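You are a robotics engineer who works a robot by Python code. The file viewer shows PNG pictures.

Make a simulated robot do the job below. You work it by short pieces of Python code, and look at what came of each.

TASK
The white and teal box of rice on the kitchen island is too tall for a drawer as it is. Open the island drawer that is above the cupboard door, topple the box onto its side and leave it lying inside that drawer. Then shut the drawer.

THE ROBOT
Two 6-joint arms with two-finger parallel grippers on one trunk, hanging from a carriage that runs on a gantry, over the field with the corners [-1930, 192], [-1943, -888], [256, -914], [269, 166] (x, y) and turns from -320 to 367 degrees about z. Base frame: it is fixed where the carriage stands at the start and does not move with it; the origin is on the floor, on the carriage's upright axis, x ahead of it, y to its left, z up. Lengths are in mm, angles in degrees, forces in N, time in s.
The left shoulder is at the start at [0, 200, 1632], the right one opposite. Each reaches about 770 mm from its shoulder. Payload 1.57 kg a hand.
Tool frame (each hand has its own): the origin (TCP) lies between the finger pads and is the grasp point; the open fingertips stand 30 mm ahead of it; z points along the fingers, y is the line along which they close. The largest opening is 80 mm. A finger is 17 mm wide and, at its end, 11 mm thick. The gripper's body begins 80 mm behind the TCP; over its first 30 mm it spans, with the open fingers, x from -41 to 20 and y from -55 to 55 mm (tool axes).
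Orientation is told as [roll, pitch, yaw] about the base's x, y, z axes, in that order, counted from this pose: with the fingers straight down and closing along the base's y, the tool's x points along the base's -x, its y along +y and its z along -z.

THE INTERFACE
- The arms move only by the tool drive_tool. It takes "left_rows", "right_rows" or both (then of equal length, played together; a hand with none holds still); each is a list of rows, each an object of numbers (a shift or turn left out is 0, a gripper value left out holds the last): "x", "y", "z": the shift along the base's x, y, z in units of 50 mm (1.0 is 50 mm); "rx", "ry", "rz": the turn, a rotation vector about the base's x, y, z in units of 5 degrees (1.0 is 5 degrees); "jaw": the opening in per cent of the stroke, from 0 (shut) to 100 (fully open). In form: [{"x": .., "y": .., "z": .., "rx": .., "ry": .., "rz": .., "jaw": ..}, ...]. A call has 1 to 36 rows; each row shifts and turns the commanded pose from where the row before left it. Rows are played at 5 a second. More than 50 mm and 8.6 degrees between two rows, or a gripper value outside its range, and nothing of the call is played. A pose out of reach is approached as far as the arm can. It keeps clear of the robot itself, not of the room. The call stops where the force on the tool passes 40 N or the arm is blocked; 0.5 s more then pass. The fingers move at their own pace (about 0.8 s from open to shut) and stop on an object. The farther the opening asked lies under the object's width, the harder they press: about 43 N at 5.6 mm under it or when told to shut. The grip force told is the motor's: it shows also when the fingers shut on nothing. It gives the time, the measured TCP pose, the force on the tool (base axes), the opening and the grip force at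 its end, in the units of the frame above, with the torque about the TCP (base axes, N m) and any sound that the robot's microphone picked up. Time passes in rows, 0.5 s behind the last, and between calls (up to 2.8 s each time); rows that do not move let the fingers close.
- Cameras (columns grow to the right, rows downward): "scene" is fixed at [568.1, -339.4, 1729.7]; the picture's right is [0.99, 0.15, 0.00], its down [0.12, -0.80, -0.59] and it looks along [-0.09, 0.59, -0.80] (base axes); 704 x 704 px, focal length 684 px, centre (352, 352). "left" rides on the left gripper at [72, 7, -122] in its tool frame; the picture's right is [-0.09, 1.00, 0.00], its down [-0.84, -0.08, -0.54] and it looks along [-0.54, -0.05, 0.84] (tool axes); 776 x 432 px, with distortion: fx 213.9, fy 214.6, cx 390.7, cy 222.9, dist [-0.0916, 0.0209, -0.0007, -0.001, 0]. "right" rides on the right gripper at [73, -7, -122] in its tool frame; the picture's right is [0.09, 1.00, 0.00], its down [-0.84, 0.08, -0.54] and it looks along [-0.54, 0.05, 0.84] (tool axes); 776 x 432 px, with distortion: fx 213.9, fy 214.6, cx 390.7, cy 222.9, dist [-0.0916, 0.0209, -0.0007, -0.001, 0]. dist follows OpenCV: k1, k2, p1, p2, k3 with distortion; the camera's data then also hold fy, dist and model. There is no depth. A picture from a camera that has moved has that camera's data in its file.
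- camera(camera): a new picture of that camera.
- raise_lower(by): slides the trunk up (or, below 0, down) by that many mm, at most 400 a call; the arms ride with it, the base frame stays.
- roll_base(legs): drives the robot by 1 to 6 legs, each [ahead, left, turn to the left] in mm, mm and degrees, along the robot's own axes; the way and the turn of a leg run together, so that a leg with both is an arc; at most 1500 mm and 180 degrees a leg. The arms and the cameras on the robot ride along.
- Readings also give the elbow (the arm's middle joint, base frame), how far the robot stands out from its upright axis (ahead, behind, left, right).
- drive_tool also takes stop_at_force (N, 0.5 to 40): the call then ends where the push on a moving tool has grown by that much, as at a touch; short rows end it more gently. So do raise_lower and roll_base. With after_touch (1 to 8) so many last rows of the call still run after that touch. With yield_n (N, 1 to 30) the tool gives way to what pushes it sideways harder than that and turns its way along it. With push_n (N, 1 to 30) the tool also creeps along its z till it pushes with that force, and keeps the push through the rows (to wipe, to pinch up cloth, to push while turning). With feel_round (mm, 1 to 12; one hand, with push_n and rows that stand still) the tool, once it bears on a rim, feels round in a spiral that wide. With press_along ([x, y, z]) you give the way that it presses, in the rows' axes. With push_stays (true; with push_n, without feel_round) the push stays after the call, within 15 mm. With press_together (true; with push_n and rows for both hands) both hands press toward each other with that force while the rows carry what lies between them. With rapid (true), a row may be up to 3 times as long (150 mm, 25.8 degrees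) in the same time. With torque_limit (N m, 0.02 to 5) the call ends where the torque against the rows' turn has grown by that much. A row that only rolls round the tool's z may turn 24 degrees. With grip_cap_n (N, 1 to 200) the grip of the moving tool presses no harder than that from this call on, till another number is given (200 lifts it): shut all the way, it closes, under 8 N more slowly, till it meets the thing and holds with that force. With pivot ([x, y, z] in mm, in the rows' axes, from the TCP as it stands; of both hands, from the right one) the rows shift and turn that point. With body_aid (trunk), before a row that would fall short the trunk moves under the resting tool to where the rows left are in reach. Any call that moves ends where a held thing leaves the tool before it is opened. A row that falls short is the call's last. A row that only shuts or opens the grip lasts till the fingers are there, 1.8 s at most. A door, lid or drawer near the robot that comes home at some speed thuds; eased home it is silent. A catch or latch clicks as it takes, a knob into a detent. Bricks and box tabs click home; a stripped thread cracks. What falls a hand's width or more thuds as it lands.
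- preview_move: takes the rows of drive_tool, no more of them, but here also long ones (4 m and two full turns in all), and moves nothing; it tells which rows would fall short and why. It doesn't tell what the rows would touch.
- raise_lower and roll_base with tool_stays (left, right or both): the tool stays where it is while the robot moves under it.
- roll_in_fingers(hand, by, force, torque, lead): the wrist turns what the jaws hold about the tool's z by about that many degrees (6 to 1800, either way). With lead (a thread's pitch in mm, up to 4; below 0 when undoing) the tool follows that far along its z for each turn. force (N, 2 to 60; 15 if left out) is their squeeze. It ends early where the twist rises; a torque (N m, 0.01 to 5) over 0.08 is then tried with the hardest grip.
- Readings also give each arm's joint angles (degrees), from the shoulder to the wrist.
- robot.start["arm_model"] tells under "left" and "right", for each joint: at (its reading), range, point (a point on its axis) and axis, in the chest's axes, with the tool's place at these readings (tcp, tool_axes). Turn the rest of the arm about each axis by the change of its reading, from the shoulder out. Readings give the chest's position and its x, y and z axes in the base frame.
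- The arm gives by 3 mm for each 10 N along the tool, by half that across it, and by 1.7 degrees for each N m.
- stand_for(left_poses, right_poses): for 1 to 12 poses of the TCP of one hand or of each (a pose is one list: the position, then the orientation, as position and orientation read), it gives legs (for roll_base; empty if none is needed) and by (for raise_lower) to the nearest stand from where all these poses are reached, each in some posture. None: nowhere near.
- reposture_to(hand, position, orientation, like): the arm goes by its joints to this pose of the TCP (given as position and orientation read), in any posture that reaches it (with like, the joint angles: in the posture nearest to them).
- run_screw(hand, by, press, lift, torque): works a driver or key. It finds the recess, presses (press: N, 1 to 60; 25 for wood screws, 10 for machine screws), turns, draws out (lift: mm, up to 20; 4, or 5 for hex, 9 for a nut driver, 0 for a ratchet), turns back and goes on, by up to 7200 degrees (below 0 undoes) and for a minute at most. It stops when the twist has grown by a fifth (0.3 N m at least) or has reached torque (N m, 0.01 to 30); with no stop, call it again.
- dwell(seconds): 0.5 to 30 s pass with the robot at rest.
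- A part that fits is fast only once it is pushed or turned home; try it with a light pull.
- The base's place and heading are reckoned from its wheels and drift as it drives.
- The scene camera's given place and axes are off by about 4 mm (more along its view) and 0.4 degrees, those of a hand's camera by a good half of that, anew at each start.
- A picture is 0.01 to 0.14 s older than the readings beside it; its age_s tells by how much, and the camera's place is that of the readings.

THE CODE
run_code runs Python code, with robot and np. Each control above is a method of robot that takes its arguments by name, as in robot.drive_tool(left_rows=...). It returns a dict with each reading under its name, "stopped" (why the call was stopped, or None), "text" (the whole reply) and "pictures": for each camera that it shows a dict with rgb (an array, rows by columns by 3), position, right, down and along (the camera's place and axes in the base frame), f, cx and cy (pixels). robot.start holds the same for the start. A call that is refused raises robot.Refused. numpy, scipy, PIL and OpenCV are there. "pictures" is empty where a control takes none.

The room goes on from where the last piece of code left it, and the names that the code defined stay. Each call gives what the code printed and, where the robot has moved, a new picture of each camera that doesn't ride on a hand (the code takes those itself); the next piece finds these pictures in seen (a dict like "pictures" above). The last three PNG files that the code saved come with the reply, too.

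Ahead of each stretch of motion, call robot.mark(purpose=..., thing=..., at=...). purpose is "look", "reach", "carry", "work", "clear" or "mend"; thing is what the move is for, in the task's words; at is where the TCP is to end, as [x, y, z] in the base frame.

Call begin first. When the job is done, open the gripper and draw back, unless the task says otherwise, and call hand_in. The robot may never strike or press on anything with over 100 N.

Request:
begin()

```text
The code runs in /workdir/runs/start0.
clock: 0.0
left_position: [228.4, 199.8, 999.3]
left_orientation: [0.0, -28.7, 0.0]
left_contact_force: [0.4, 0.9, 0.2]
left_wrist_torque: [-0.01, 0.02, 0.01]
left_width: 79.9
left_grasp_force: 0.1
left_joint angles: [0.0, -19.9, 0.0, 82.3, 0.0, -33.7, 0.0]
left_elbow: [-70.4, 201.4, 1337.6]
right_position: [274.0, 27.7, 999.9]
right_orientation: [0.0, 0.0, 0.0]
right_contact_force: [-0.3, 0.1, 0.3]
right_wrist_torque: [-0.02, 0.02, -0.03]
right_width: 79.8
right_grasp_force: 0.1
right_joint angles: [-39.6, 30.3, 0.0, 24.7, 0.0, -55.0, 39.6]
right_elbow: [140.3, -83.8, 1387.2]
trunk travel left (down, up): [-631.0, 5.0]
robot x, y, heading: [-3.1, -1.1, 0.0]
stands out: [325.0, 132.0, 263.0, 288.0]
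chest position: [-0.3, -0.0, 1631.8]
chest axes: [[1.0, 0.0, 0.0], [0.0, 1.0, 0.0], [0.0, 0.0, 1.0]]
at 0 s; pictures: scene
```

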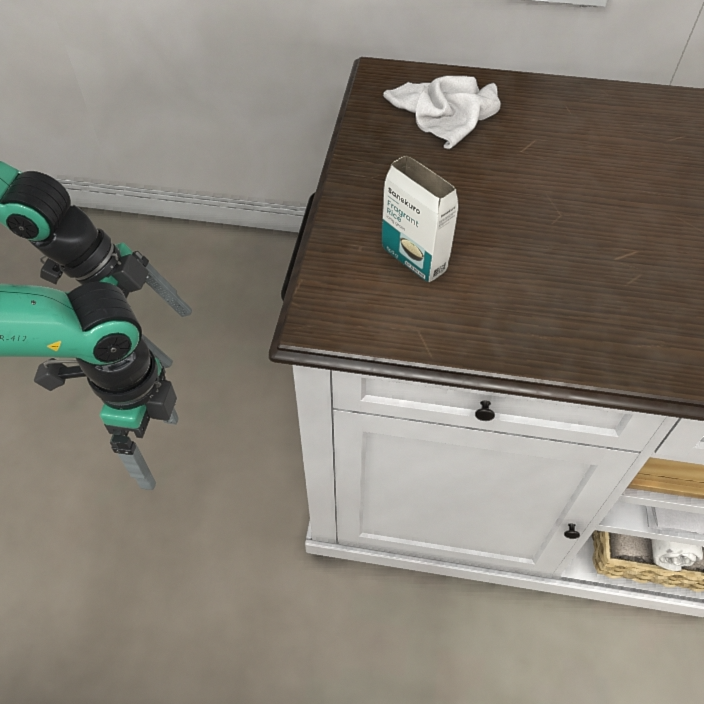

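```python
import json
from PIL import Image
s=robot.start
for k,v in s.items():
    if k not in('pictures','text'): print(k,v)
print(s['pictures'].keys())
for c in ['scene','left','right']:
    r=robot.camera(camera=c)
    p=r['pictures'][c]
    print(c,{k:v for k,v in p.items() if k!='rgb'})
    globals()['p0_'+c]=p
    im=Image.fromarray(p['rgb'])
    im=im.resize((im.width*2,im.height*2),Image.LANCZOS)
    im.save(c+'0.png')
```

```text
stopped None
clock 0.0
left_position [228.4, 199.8, 999.3]
left_orientation [0.0, -28.7, 0.0]
left_contact_force [0.4, 0.9, 0.2]
left_wrist_torque [-0.01, 0.02, 0.01]
left_width 79.9
left_grasp_force 0.1
left_joint angles [0.0, -19.9, 0.0, 82.3, 0.0, -33.7, 0.0]
left_elbow [-70.4, 201.4, 1337.6]
right_position [274.0, 27.7, 999.9]
right_orientation [0.0, 0.0, 0.0]
right_contact_force [-0.3, 0.1, 0.3]
right_wrist_torque [-0.02, 0.02, -0.03]
right_width 79.8
right_grasp_force 0.1
right_joint angles [-39.6, 30.3, 0.0, 24.7, 0.0, -55.0, 39.6]
right_elbow [140.3, -83.8, 1387.2]
trunk travel left (down, up) [-631.0, 5.0]
robot x, y, heading [-3.1, -1.1, 0.0]
stands out [325.0, 132.0, 263.0, 288.0]
chest position [-0.3, -0.0, 1631.8]
chest axes [[1.0, 0.0, 0.0], [0.0, 1.0, 0.0], [0.0, 0.0, 1.0]]
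arm_model {'left': {'at': [-0.01, -19.88, 0.0, 82.28, 0.0, -33.74, 0.01], 'range': [[-107.0, 107.0], [-66.0, 124.0], [0.0, 0.0], [2.0, 147.0], [-164.0, 164.0], [-55.0, 115.0], [-172.0, 172.0]], 'point': [[0.0, 199.6, 95.2], [0.0, 199.6, 0.0], [-30.9, 199.6, -85.4], [-71.6, 199.6, -296.2], [-20.4, 199.6, -360.7], [121.3, 199.5, -434.7], [154.9, 199.5, -496.1]], 'axis': [[0.0, 0.0, 1.0], [-0.0002, -1.0, 0.0], [0.0, 0.0, 0.0], [-0.0002, -1.0, 0.0], [-0.8862, 0.0002, 0.4632], [-0.0002, -1.0, 0.0], [-0.4797, 0.0001, 0.8774]], 'slides': [False, False, False, False, False, False, False], 'tcp': [229.2, 199.5, -632.1], 'tool_axes': [[-0.8774, 0.0, -0.4797], [0.0001, 1.0, -0.0001], [0.4797, -0.0001, -0.8774]]}, 'right': {'at': [-39.58, 30.32, 0.0, 24.69, 0.0, -55.0, 39.58], 'range': [[-107.0, 107.0], [-66.0, 124.0], [0.0, 0.0], [2.0, 147.0], [-164.0, 164.0], [-55.0, 115.0], [-172.0, 172.0]], 'point': [[0.0, -199.6, 95.2], [0.0, -199.6, 0.0], [35.4, -170.3, -78.4], [140.1, -83.8, -244.6], [172.8, -56.7, -315.1], [273.7, 26.8, -406.8], [273.8, 26.8, -476.8]], 'axis': [[0.0, 0.0, -1.0], [0.6372, -0.7707, 0.0], [0.0, 0.0, 0.0], [0.6372, -0.7707, 0.0], [0.6314, 0.522, -0.5735], [0.6372, -0.7707, 0.0], [0.0001, 0.0, -1.0]], 'slides': [False, False, False, False, False, False, False], 'tcp': [273.8, 26.8, -631.8], 'tool_axes': [[-1.0, -0.0001, -0.0001], [-0.0001, 1.0, 0.0], [0.0001, 0.0, -1.0]]}}
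dict_keys(['scene', 'right', 'left'])
scene {'position': array([ 568.1, -339.4, 1729.7]), 'right': array([0.989 , 0.1478, 0.    ]), 'down': array([ 0.1188, -0.7955, -0.5941]), 'along': array([-0.0878,  0.5876, -0.8044]), 'f': 684.5, 'cx': 352.0, 'cy': 352.0, 'age_s': 0.112}
left {'position': array([ 107.3,  206.2, 1070.9]), 'right': array([0.0808, 0.9958, 0.043 ]), 'down': array([ 0.4739, -0.0762,  0.8773]), 'along': array([ 0.877 , -0.0505, -0.478 ]), 'f': 213.9, 'cx': 390.7, 'cy': 222.9, 'fy': 214.6, 'dist': array([-0.0916,  0.0209, -0.0007, -0.001 ,  0.    ]), 'model': 'radial', 'age_s': 0.11}
right {'position': array([ 201.7,   19.8, 1120.8]), 'right': array([-9.170e-02,  9.957e-01, -3.000e-04]), 'down': array([0.8365, 0.0773, 0.5425]), 'along': array([ 0.5402,  0.0496, -0.84  ]), 'f': 213.9, 'cx': 390.7, 'cy': 222.9, 'fy': 214.6, 'dist': array([-0.0916,  0.0209, -0.0007, -0.001 ,  0.    ]), 'model': 'radial', 'age_s': 0.098}
at 0 s; pictures: scene0.png, left0.png, right0.png
```

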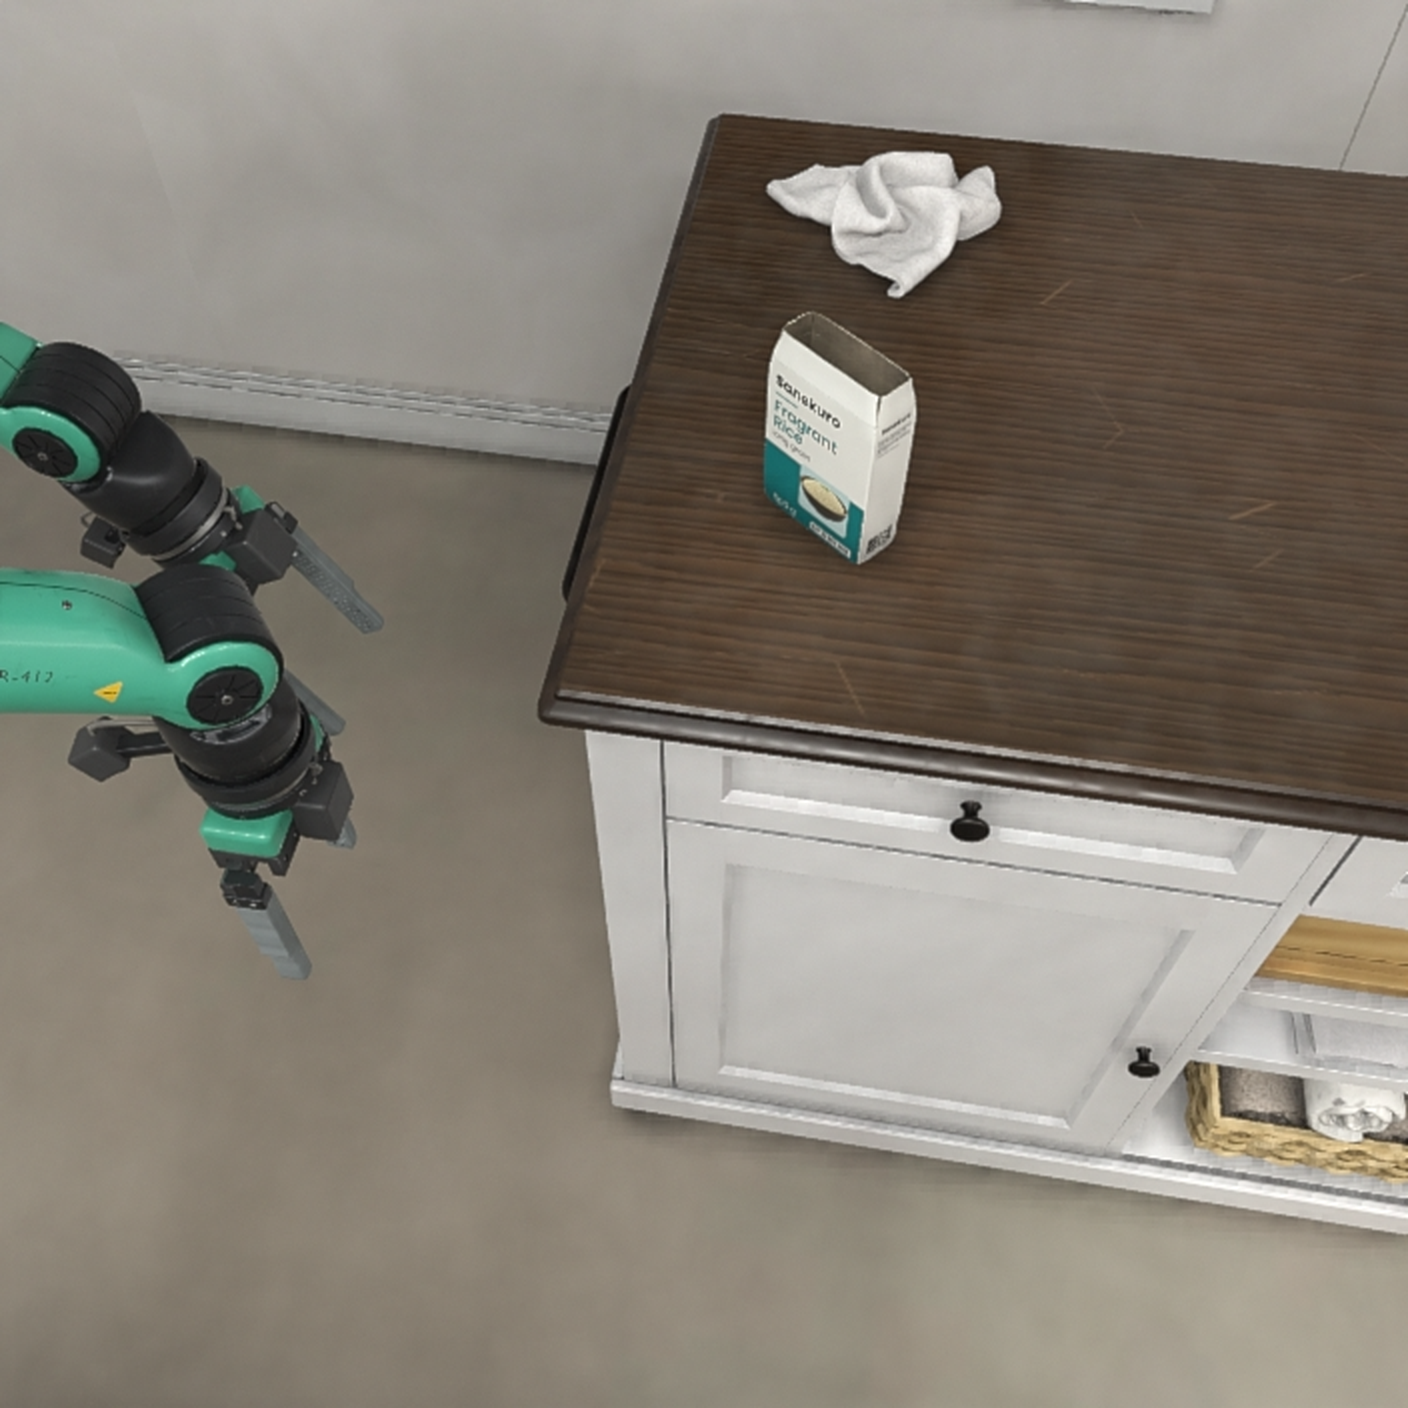

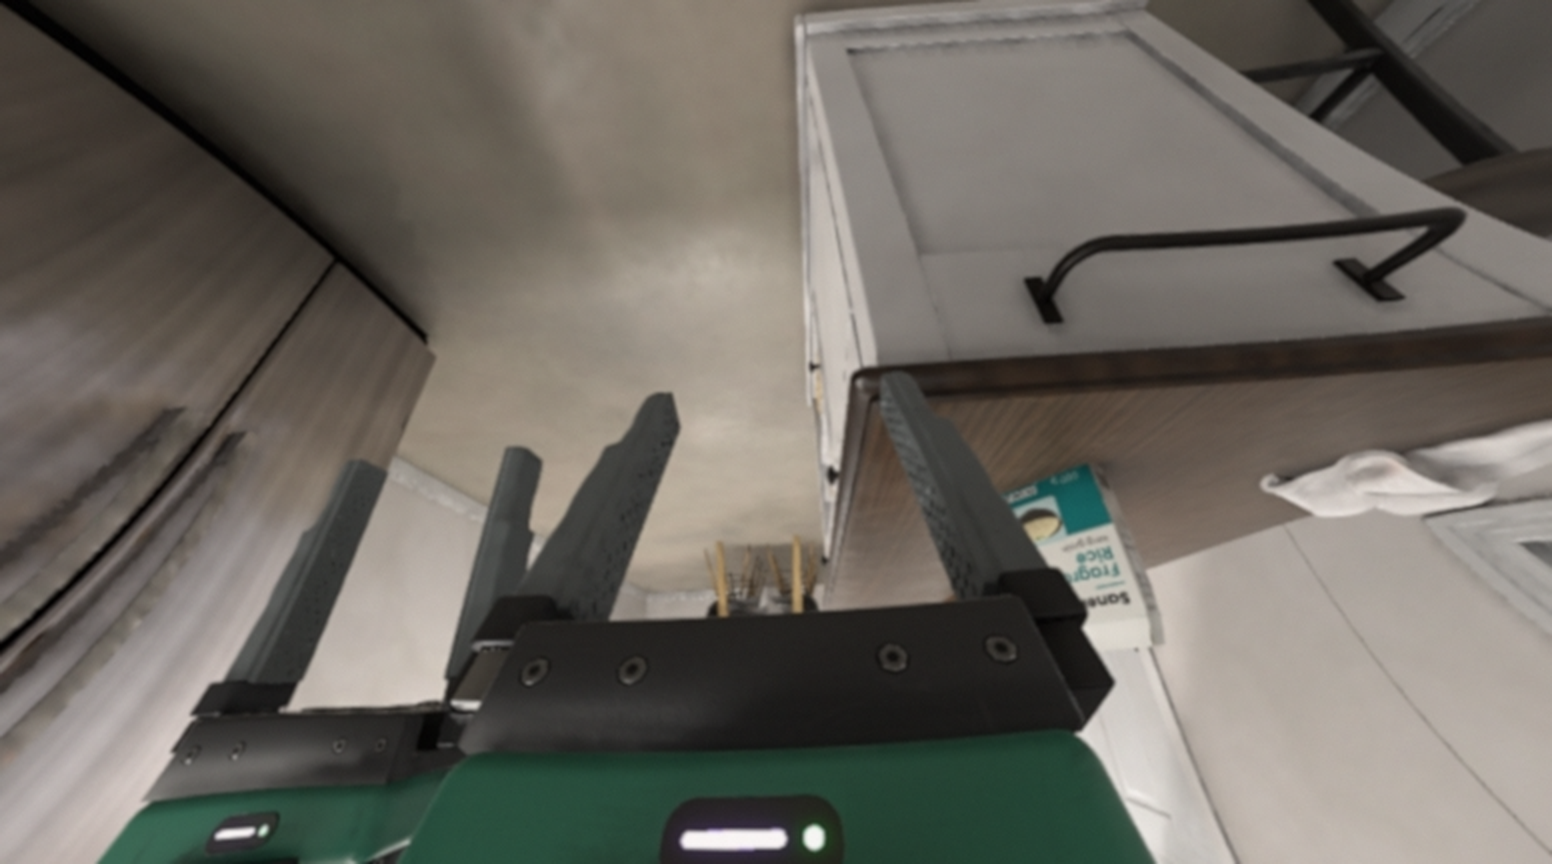

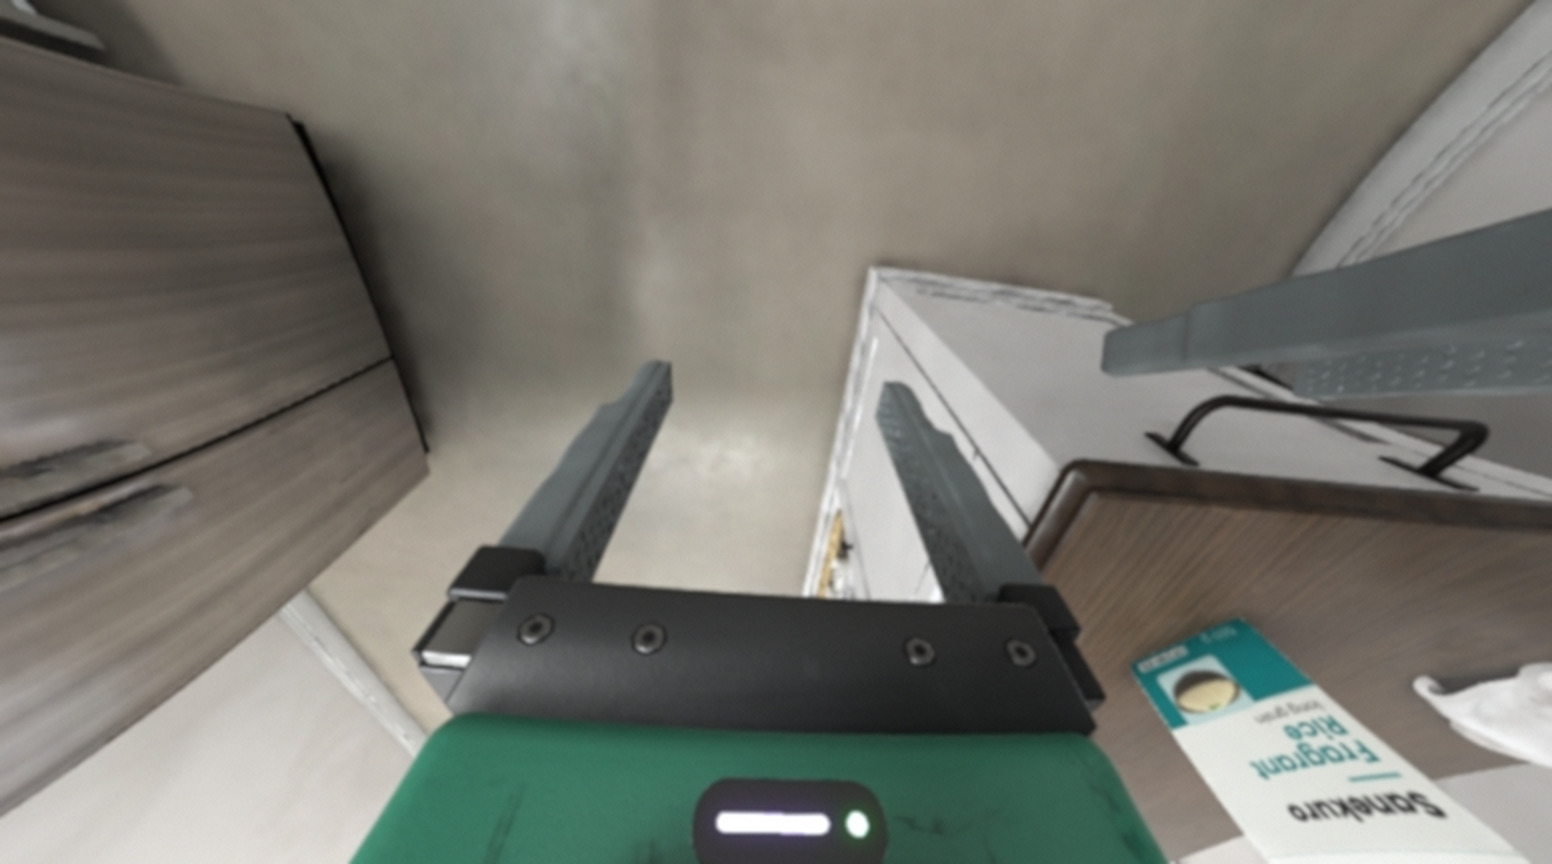

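```python
import cv2
from PIL import ImageDraw
def avgpic(c,n=6):
    ps=[robot.camera(camera=c)['pictures'][c] for i in range(n)]
    p=dict(ps[-1]); p['rgb']=np.mean([q['rgb'].astype(float) for q in ps],0).round().astype(np.uint8); return p
def crop(p,x0,y0,x1,y1,sc,name,step=10,pts=None,gam=1.0):
    a=p['rgb'][y0:y1,x0:x1]
    if gam!=1: a=(255*(a/255.)**gam).astype(np.uint8)
    im=Image.fromarray(a).resize(((x1-x0)*sc,(y1-y0)*sc),Image.BICUBIC)
    d=ImageDraw.Draw(im)
    for x in range((x0+step-1)//step*step,x1,step):
        X=(x-x0+.5)*sc; d.line([X,0,X,8],fill=(255,0,0)); d.text((X+2,8),str(x),fill=(255,0,0))
    for y in range((y0+step-1)//step*step,y1,step):
        Y=(y-y0+.5)*sc; d.line([0,Y,8,Y],fill=(255,0,0)); d.text((10,Y-5),str(y),fill=(255,0,0))
    if pts is not None:
        for u,v in pts:
            X=(u-x0+.5)*sc;Y=(v-y0+.5)*sc; d.ellipse([X-3,Y-3,X+3,Y+3],outline=(255,0,255))
    im.save(name)
def ray(p,u,v):
    if 'dist' in p:
        K=np.array([[p['f'],0,p['cx']],[0,p['fy'],p['cy']],[0,0,1]])
        x,y=cv2.undistortPointsIter(np.array([[[u,v]]],float),K,np.array(p['dist'],float),None,None,(3,100,1e-9))[0,0]
    else: x=(u-p['cx'])/p['f'];y=(v-p['cy'])/p['f']
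    d=p['along']+x*p['right']+y*p['down']; return np.array(p['position'],float),d/np.linalg.norm(d)
def proj(p,P):
    d=np.array(P,float)-p['position']; c=np.array([d@p['right'],d@p['down'],d@p['along']])
    if 'dist' in p:
        K=np.array([[p['f'],0,p['cx']],[0,p['fy'],p['cy']],[0,0,1]])
        return cv2.projectPoints(c[None],np.zeros(3),np.zeros(3),K,np.array(p['dist'],float))[0][0,0]
    return np.array([p['cx']+p['f']*c[0]/c[2],p['cy']+p['f']*c[1]/c[2]])
def onplane(p,u,v,val,ax=2):
    o,d=ray(p,u,v); return o+d*(val-o[ax])/d[ax]
def tri(*obs):
    A=np.zeros((3,3));b=np.zeros(3);rs=[ray(*o) for o in obs]
    for o,d in rs:
        M=np.eye(3)-np.outer(d,d);A+=M;b+=M@o
    P=np.linalg.solve(A,b)
    return P.round(1),[round(float(np.linalg.norm(np.cross(P-o,d))),1) for o,d in rs]
S0=avgpic('scene');L0=avgpic('left');R0=avgpic('right')
crop(S0,360,140,480,295,8,'a.png')
crop(L0,400,160,620,340,6,'b.png')
crop(R0,500,200,776,432,5,'c.png')
```

```text
at 0 s; pictures: a.png, b.png, c.png
```

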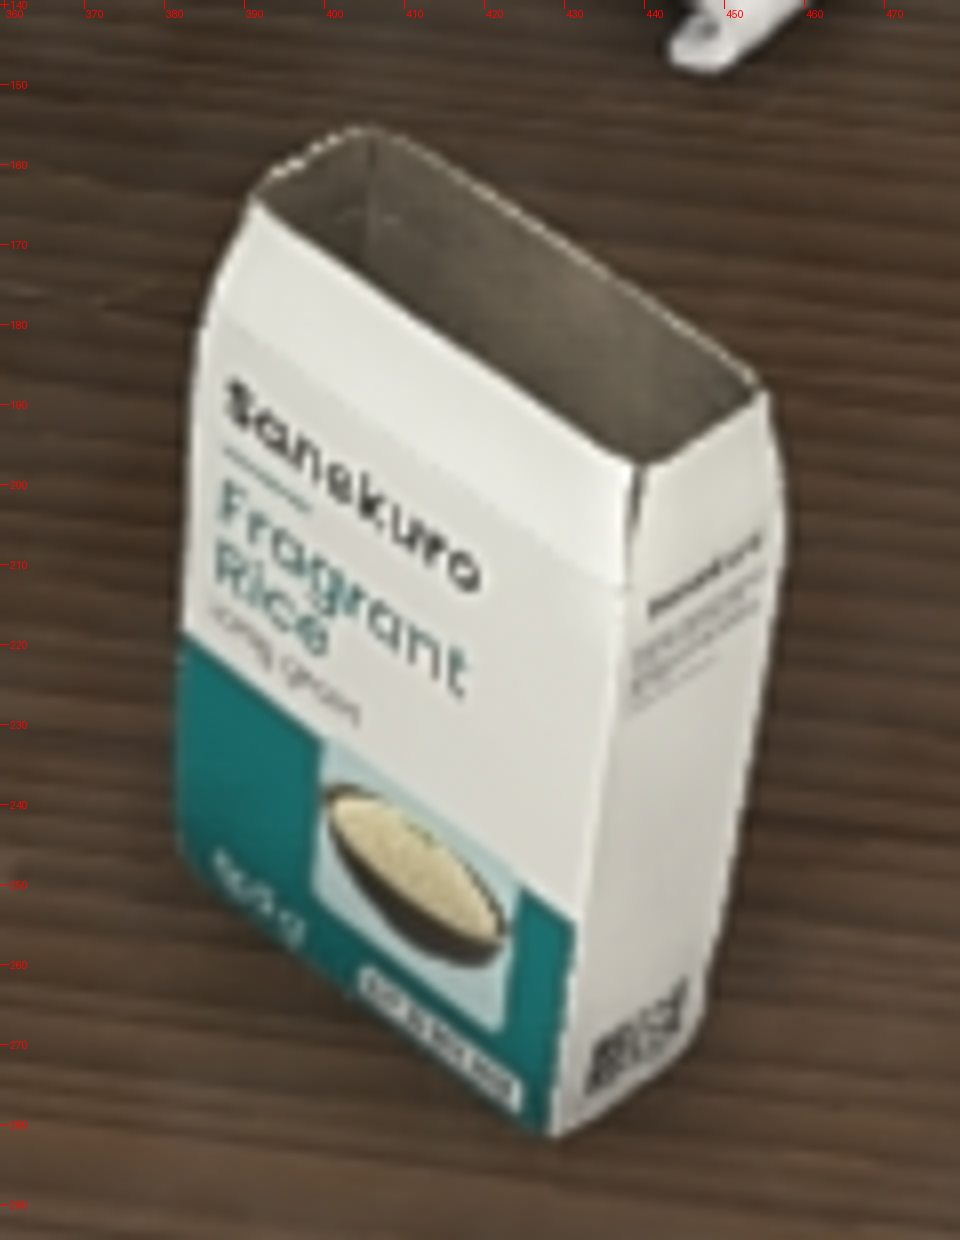

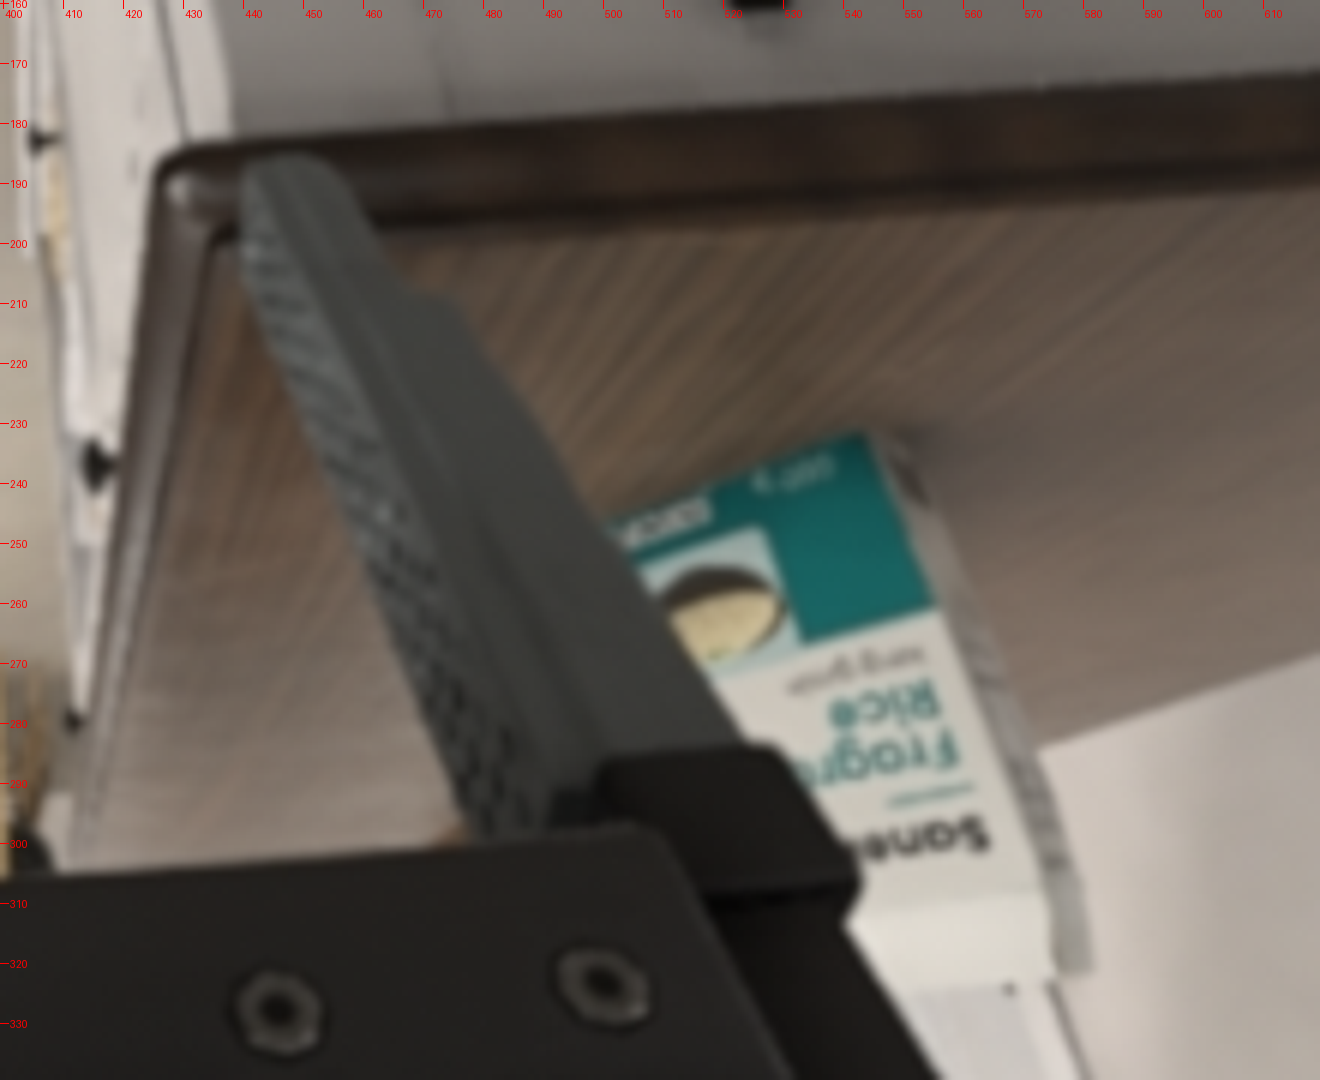

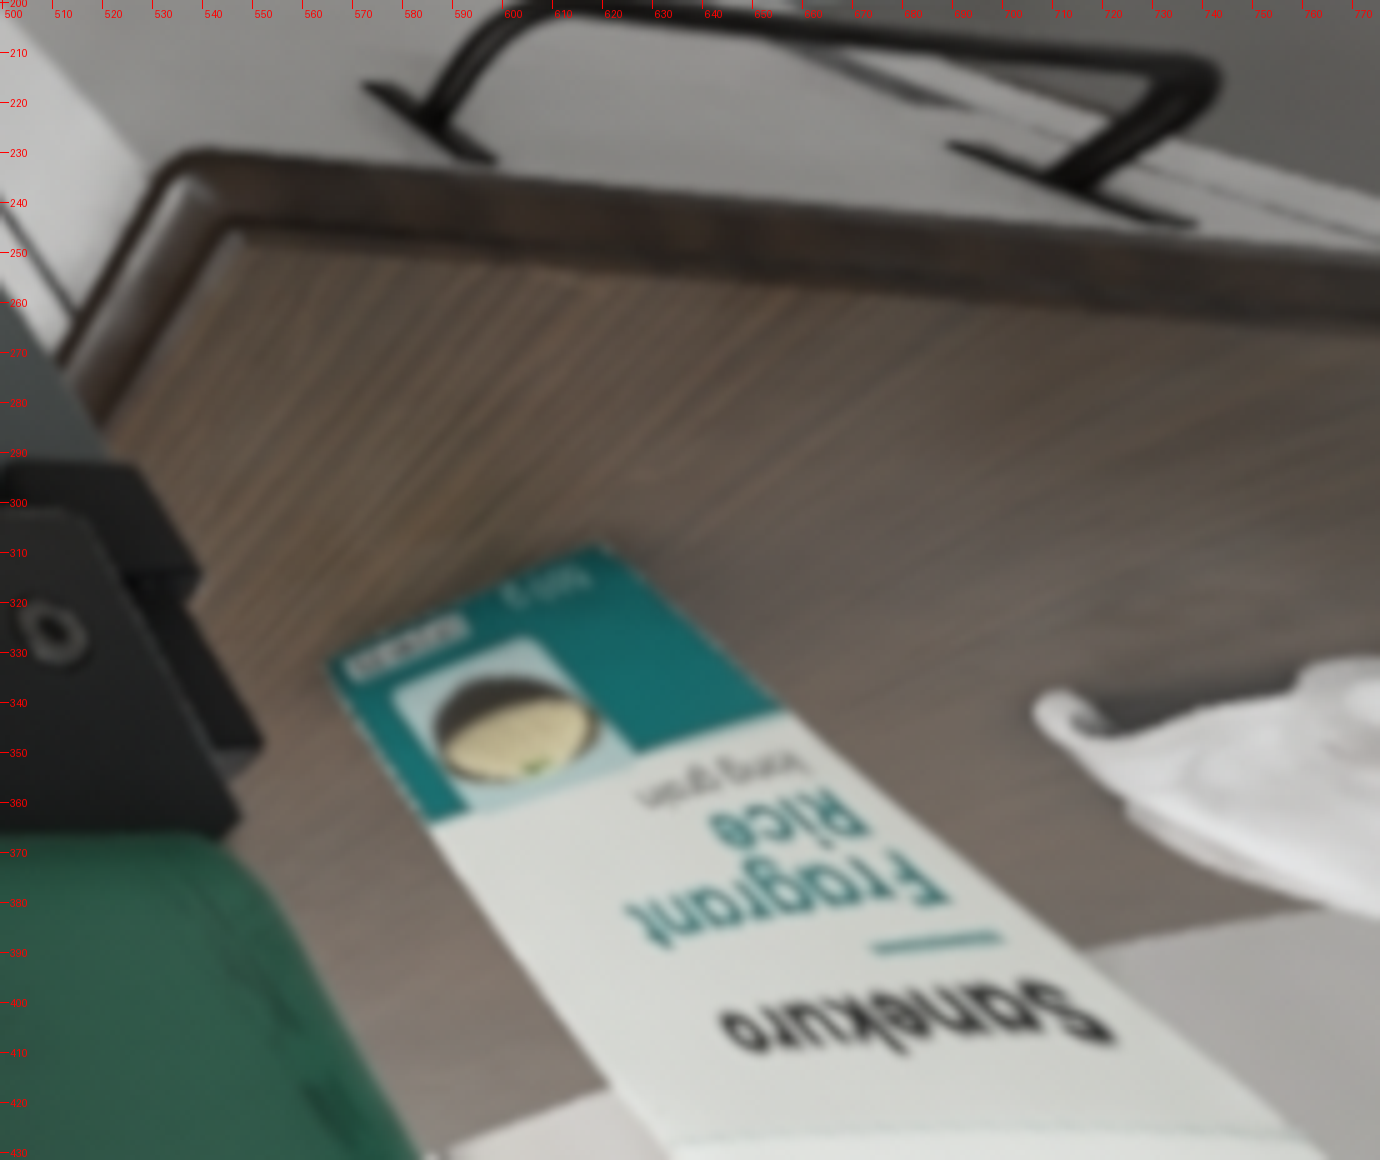

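```python
print('box bottom left',tri((S0,382,247),(L0,544,231.3),(R0,620,308)))
print('box bottom right',tri((S0,428.5,281.5),(R0,565,331.5)))
print('teal top left',tri((S0,382,218.3),(L0,555.7,261),(R0,657.5,341.7)))
print('teal mid',tri((S0,399.5,232),(L0,533,266.7),(R0,627,350)))
print('teal right',tri((S0,431.3,255),(R0,585.5,364.5)))
print('fold left',tri((S0,385,178.5),(L0,574,308.5),(R0,760,428)))
print('fold right',tri((S0,438,213.5),(R0,632.5,429)))
print('flap left',tri((S0,391,164.5),(L0,575.5,322.5)))
print('corner',tri((S0,278.5,346.5),(L0,436,199.5),(R0,547,247)))
print('knob',tri((S0,485,413),(L0,415.5,237)))
print('knob door',tri((S0,572,533.5),(L0,405.5,182.5)))
crop(S0,260,330,420,450,8,'a.png')
crop(S0,440,370,540,450,12,'b.png')
crop(S0,560,380,704,500,8,'c.png')
```

```text
box bottom left (array([496.3, 488.7, 902.3]), [2.0, 2.2, 3.9])
box bottom right (array([580.9, 424.4, 898.2]), [3.0, 3.0])
teal top left (array([494.2, 488.3, 965.5]), [3.0, 1.6, 3.6])
teal mid (array([525.7, 461. , 964.7]), [3.7, 1.3, 3.6])
teal right (array([580. , 419.7, 963.6]), [3.2, 3.2])
fold left (array([ 496. ,  487.9, 1048.8]), [1.6, 2.4, 3.9])
fold right (array([ 581.9,  422.2, 1047. ]), [2.9, 2.9])
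flap left (array([ 503.6,  489.3, 1074.2]), [1.9, 1.9])
corner (array([365.8, 259.1, 897.9]), [2.4, 0.8, 1.6])
knob (array([691.4, 245.6, 807.5]), [1.4, 1.4])
knob door (array([926.4, 241.3, 410. ]), [1.2, 1.2])
at 0 s; pictures: a.png, b.png, c.png
```

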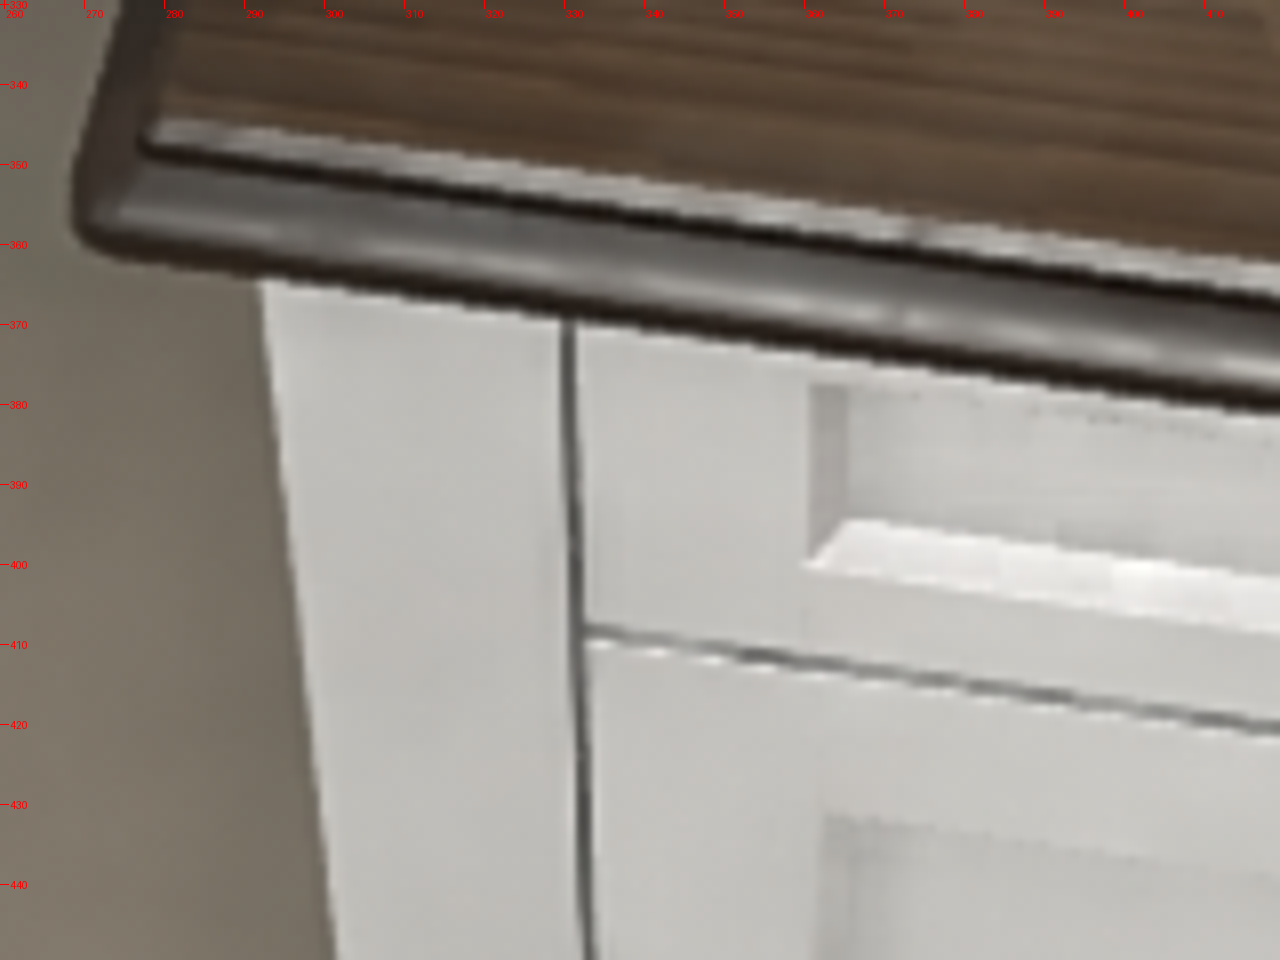

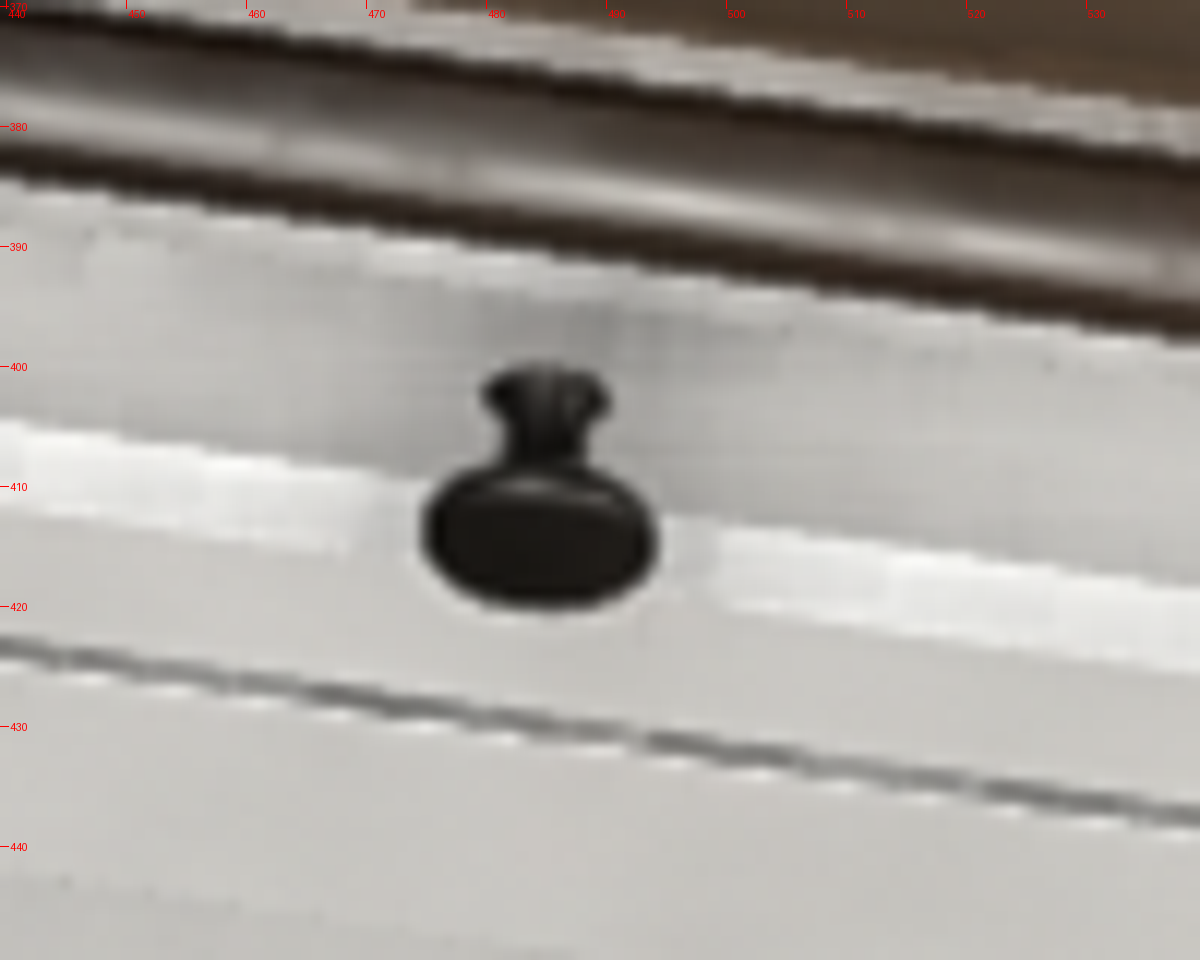

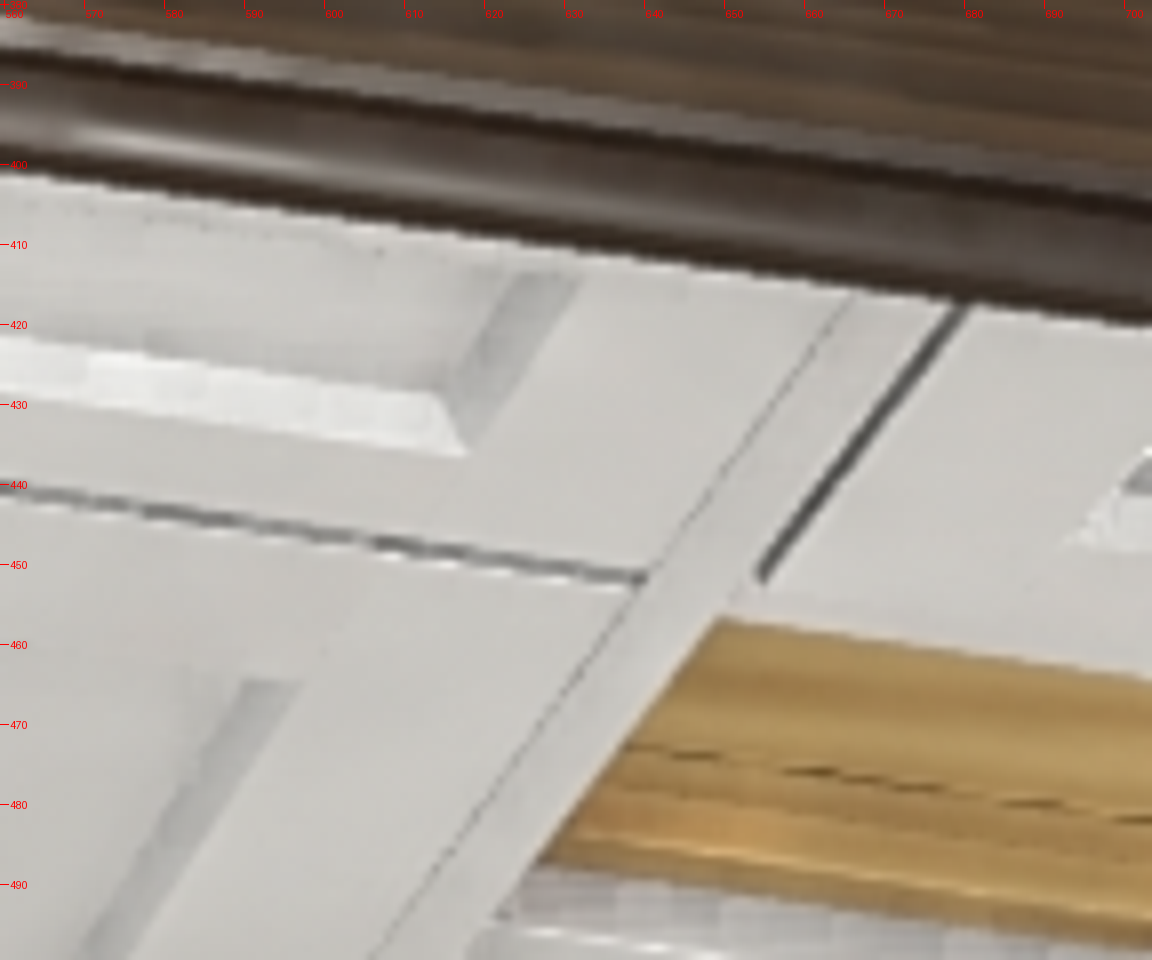

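```python
zt=899
a=onplane(S0,278,347.5,zt-3);b=onplane(S0,703,405.5,zt-3);print(a,b,np.degrees(np.arctan2(*(b-a)[[1,0]])))
a2=onplane(S0,361,57,zt);b2=onplane(S0,703,88,zt);print(a2,b2,np.degrees(np.arctan2(*(b2-a2)[[1,0]])), np.degrees(np.arctan2(*(a2-a)[[1,0]])))
print('outer edge',onplane(S0,292,364.5,880),onplane(S0,703,420,880))
for y in (260,265,270,275):
    print(y,onplane(S0,332,408.3,y+3,1),onplane(S0,640,452,y-3,1),onplane(S0,485,402.5,y+8,1), onplane(S0,309,540,y+4,1))
print('floor plinth',onplane(S0,306,552,0),onplane(S0,306,552,40), tri((S0,306,541),(L0,399,10),(R0,436,136)))
for n,uv in dict(bl=(382,247),br=(428.5,281.5),bb=(446.5,269)).items(): print(n,onplane(S0,*uv,zt))
for n,uv in dict(fl=(385,178.5),fr=(438,213.5),fb=(458,201.5)).items(): print(n,onplane(S0,*uv,1048))
for n,uv in dict(tl=(391,164.5),tr=(439,198),tb=(455,188),tlb=(405.5,155)).items(): print(n,onplane(S0,*uv,1074))
print('cabinet', onplane(R0,214,225,0),onplane(R0,151,61,0),onplane(L0,214,169,0))
print('knob dia', 19.5/684.5*((np.array([691,245,807])-S0['position'])@S0['along']))
crop(R0,0,0,400,432,3,'a.png',step=20)
crop(L0,0,0,400,432,3,'b.png',step=20)
crop(L0,380,0,480,320,4,'c.png',step=20)
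```

```text
[364.49044449 261.38000577 896.        ] [988.09589985 249.70620593 896.        ] -1.072443068476669
[ 377.23138438 1073.04669989  899.        ] [1107.47821144 1061.5964497   899.        ] -0.8983226326786038 89.10068734060401
outer edge [388.49647875 244.38700586 880.        ] [992.39360744 235.67699727 880.        ]
260 [443.71680944 263.         737.12526089] [954.47700761 257.         733.56497246] [691.3271527  268.         805.76035394] [371.39898085 264.         107.17119058]
265 [442.68441244 268.         728.88675874] [957.71625147 262.         725.21373983] [692.34153492 273.         798.15466045] [369.76904201 269.          93.72630486]
270 [441.65201544 273.         720.64825659] [960.95549533 267.         716.86250721] [693.35591715 278.         790.54896695] [368.13910317 274.          80.28141913]
275 [440.61961844 278.         712.40975444] [964.19473919 272.         708.51127458] [694.37029938 283.         782.94327345] [366.50916433 279.          66.83653341]
floor plinth [356.6569328 271.1943697   0.       ] [361.54663778 257.07413221  40.        ] (array([364.9, 253. , 106.1]), [7.4, 5.8, 11.7])
bl [495.10262116 494.60489192 899.        ]
br [579.83073181 427.41110998 899.        ]
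bb [607.04319227 459.65677134 899.        ]
fl [ 494.87233138  490.92685577 1048.        ]
fr [ 580.47420806  424.93562259 1048.        ]
fb [ 607.79515237  455.2299038  1048.        ]
tl [ 502.70721236  492.33239034 1074.        ]
tr [ 579.02361087  428.35016632 1074.        ]
tb [ 600.34347309  453.3466613  1074.        ]
tlb [ 521.83651277  517.82924432 1074.        ]
cabinet [ 1047.90675196 -1082.65456517     0.        ] [  163.99768765 -1062.67727579     0.        ] [ 1078.24867401 -1086.01023677     0.        ]
knob dia 30.61949254930606
at 0 s; pictures: a.png, b.png, c.png
```

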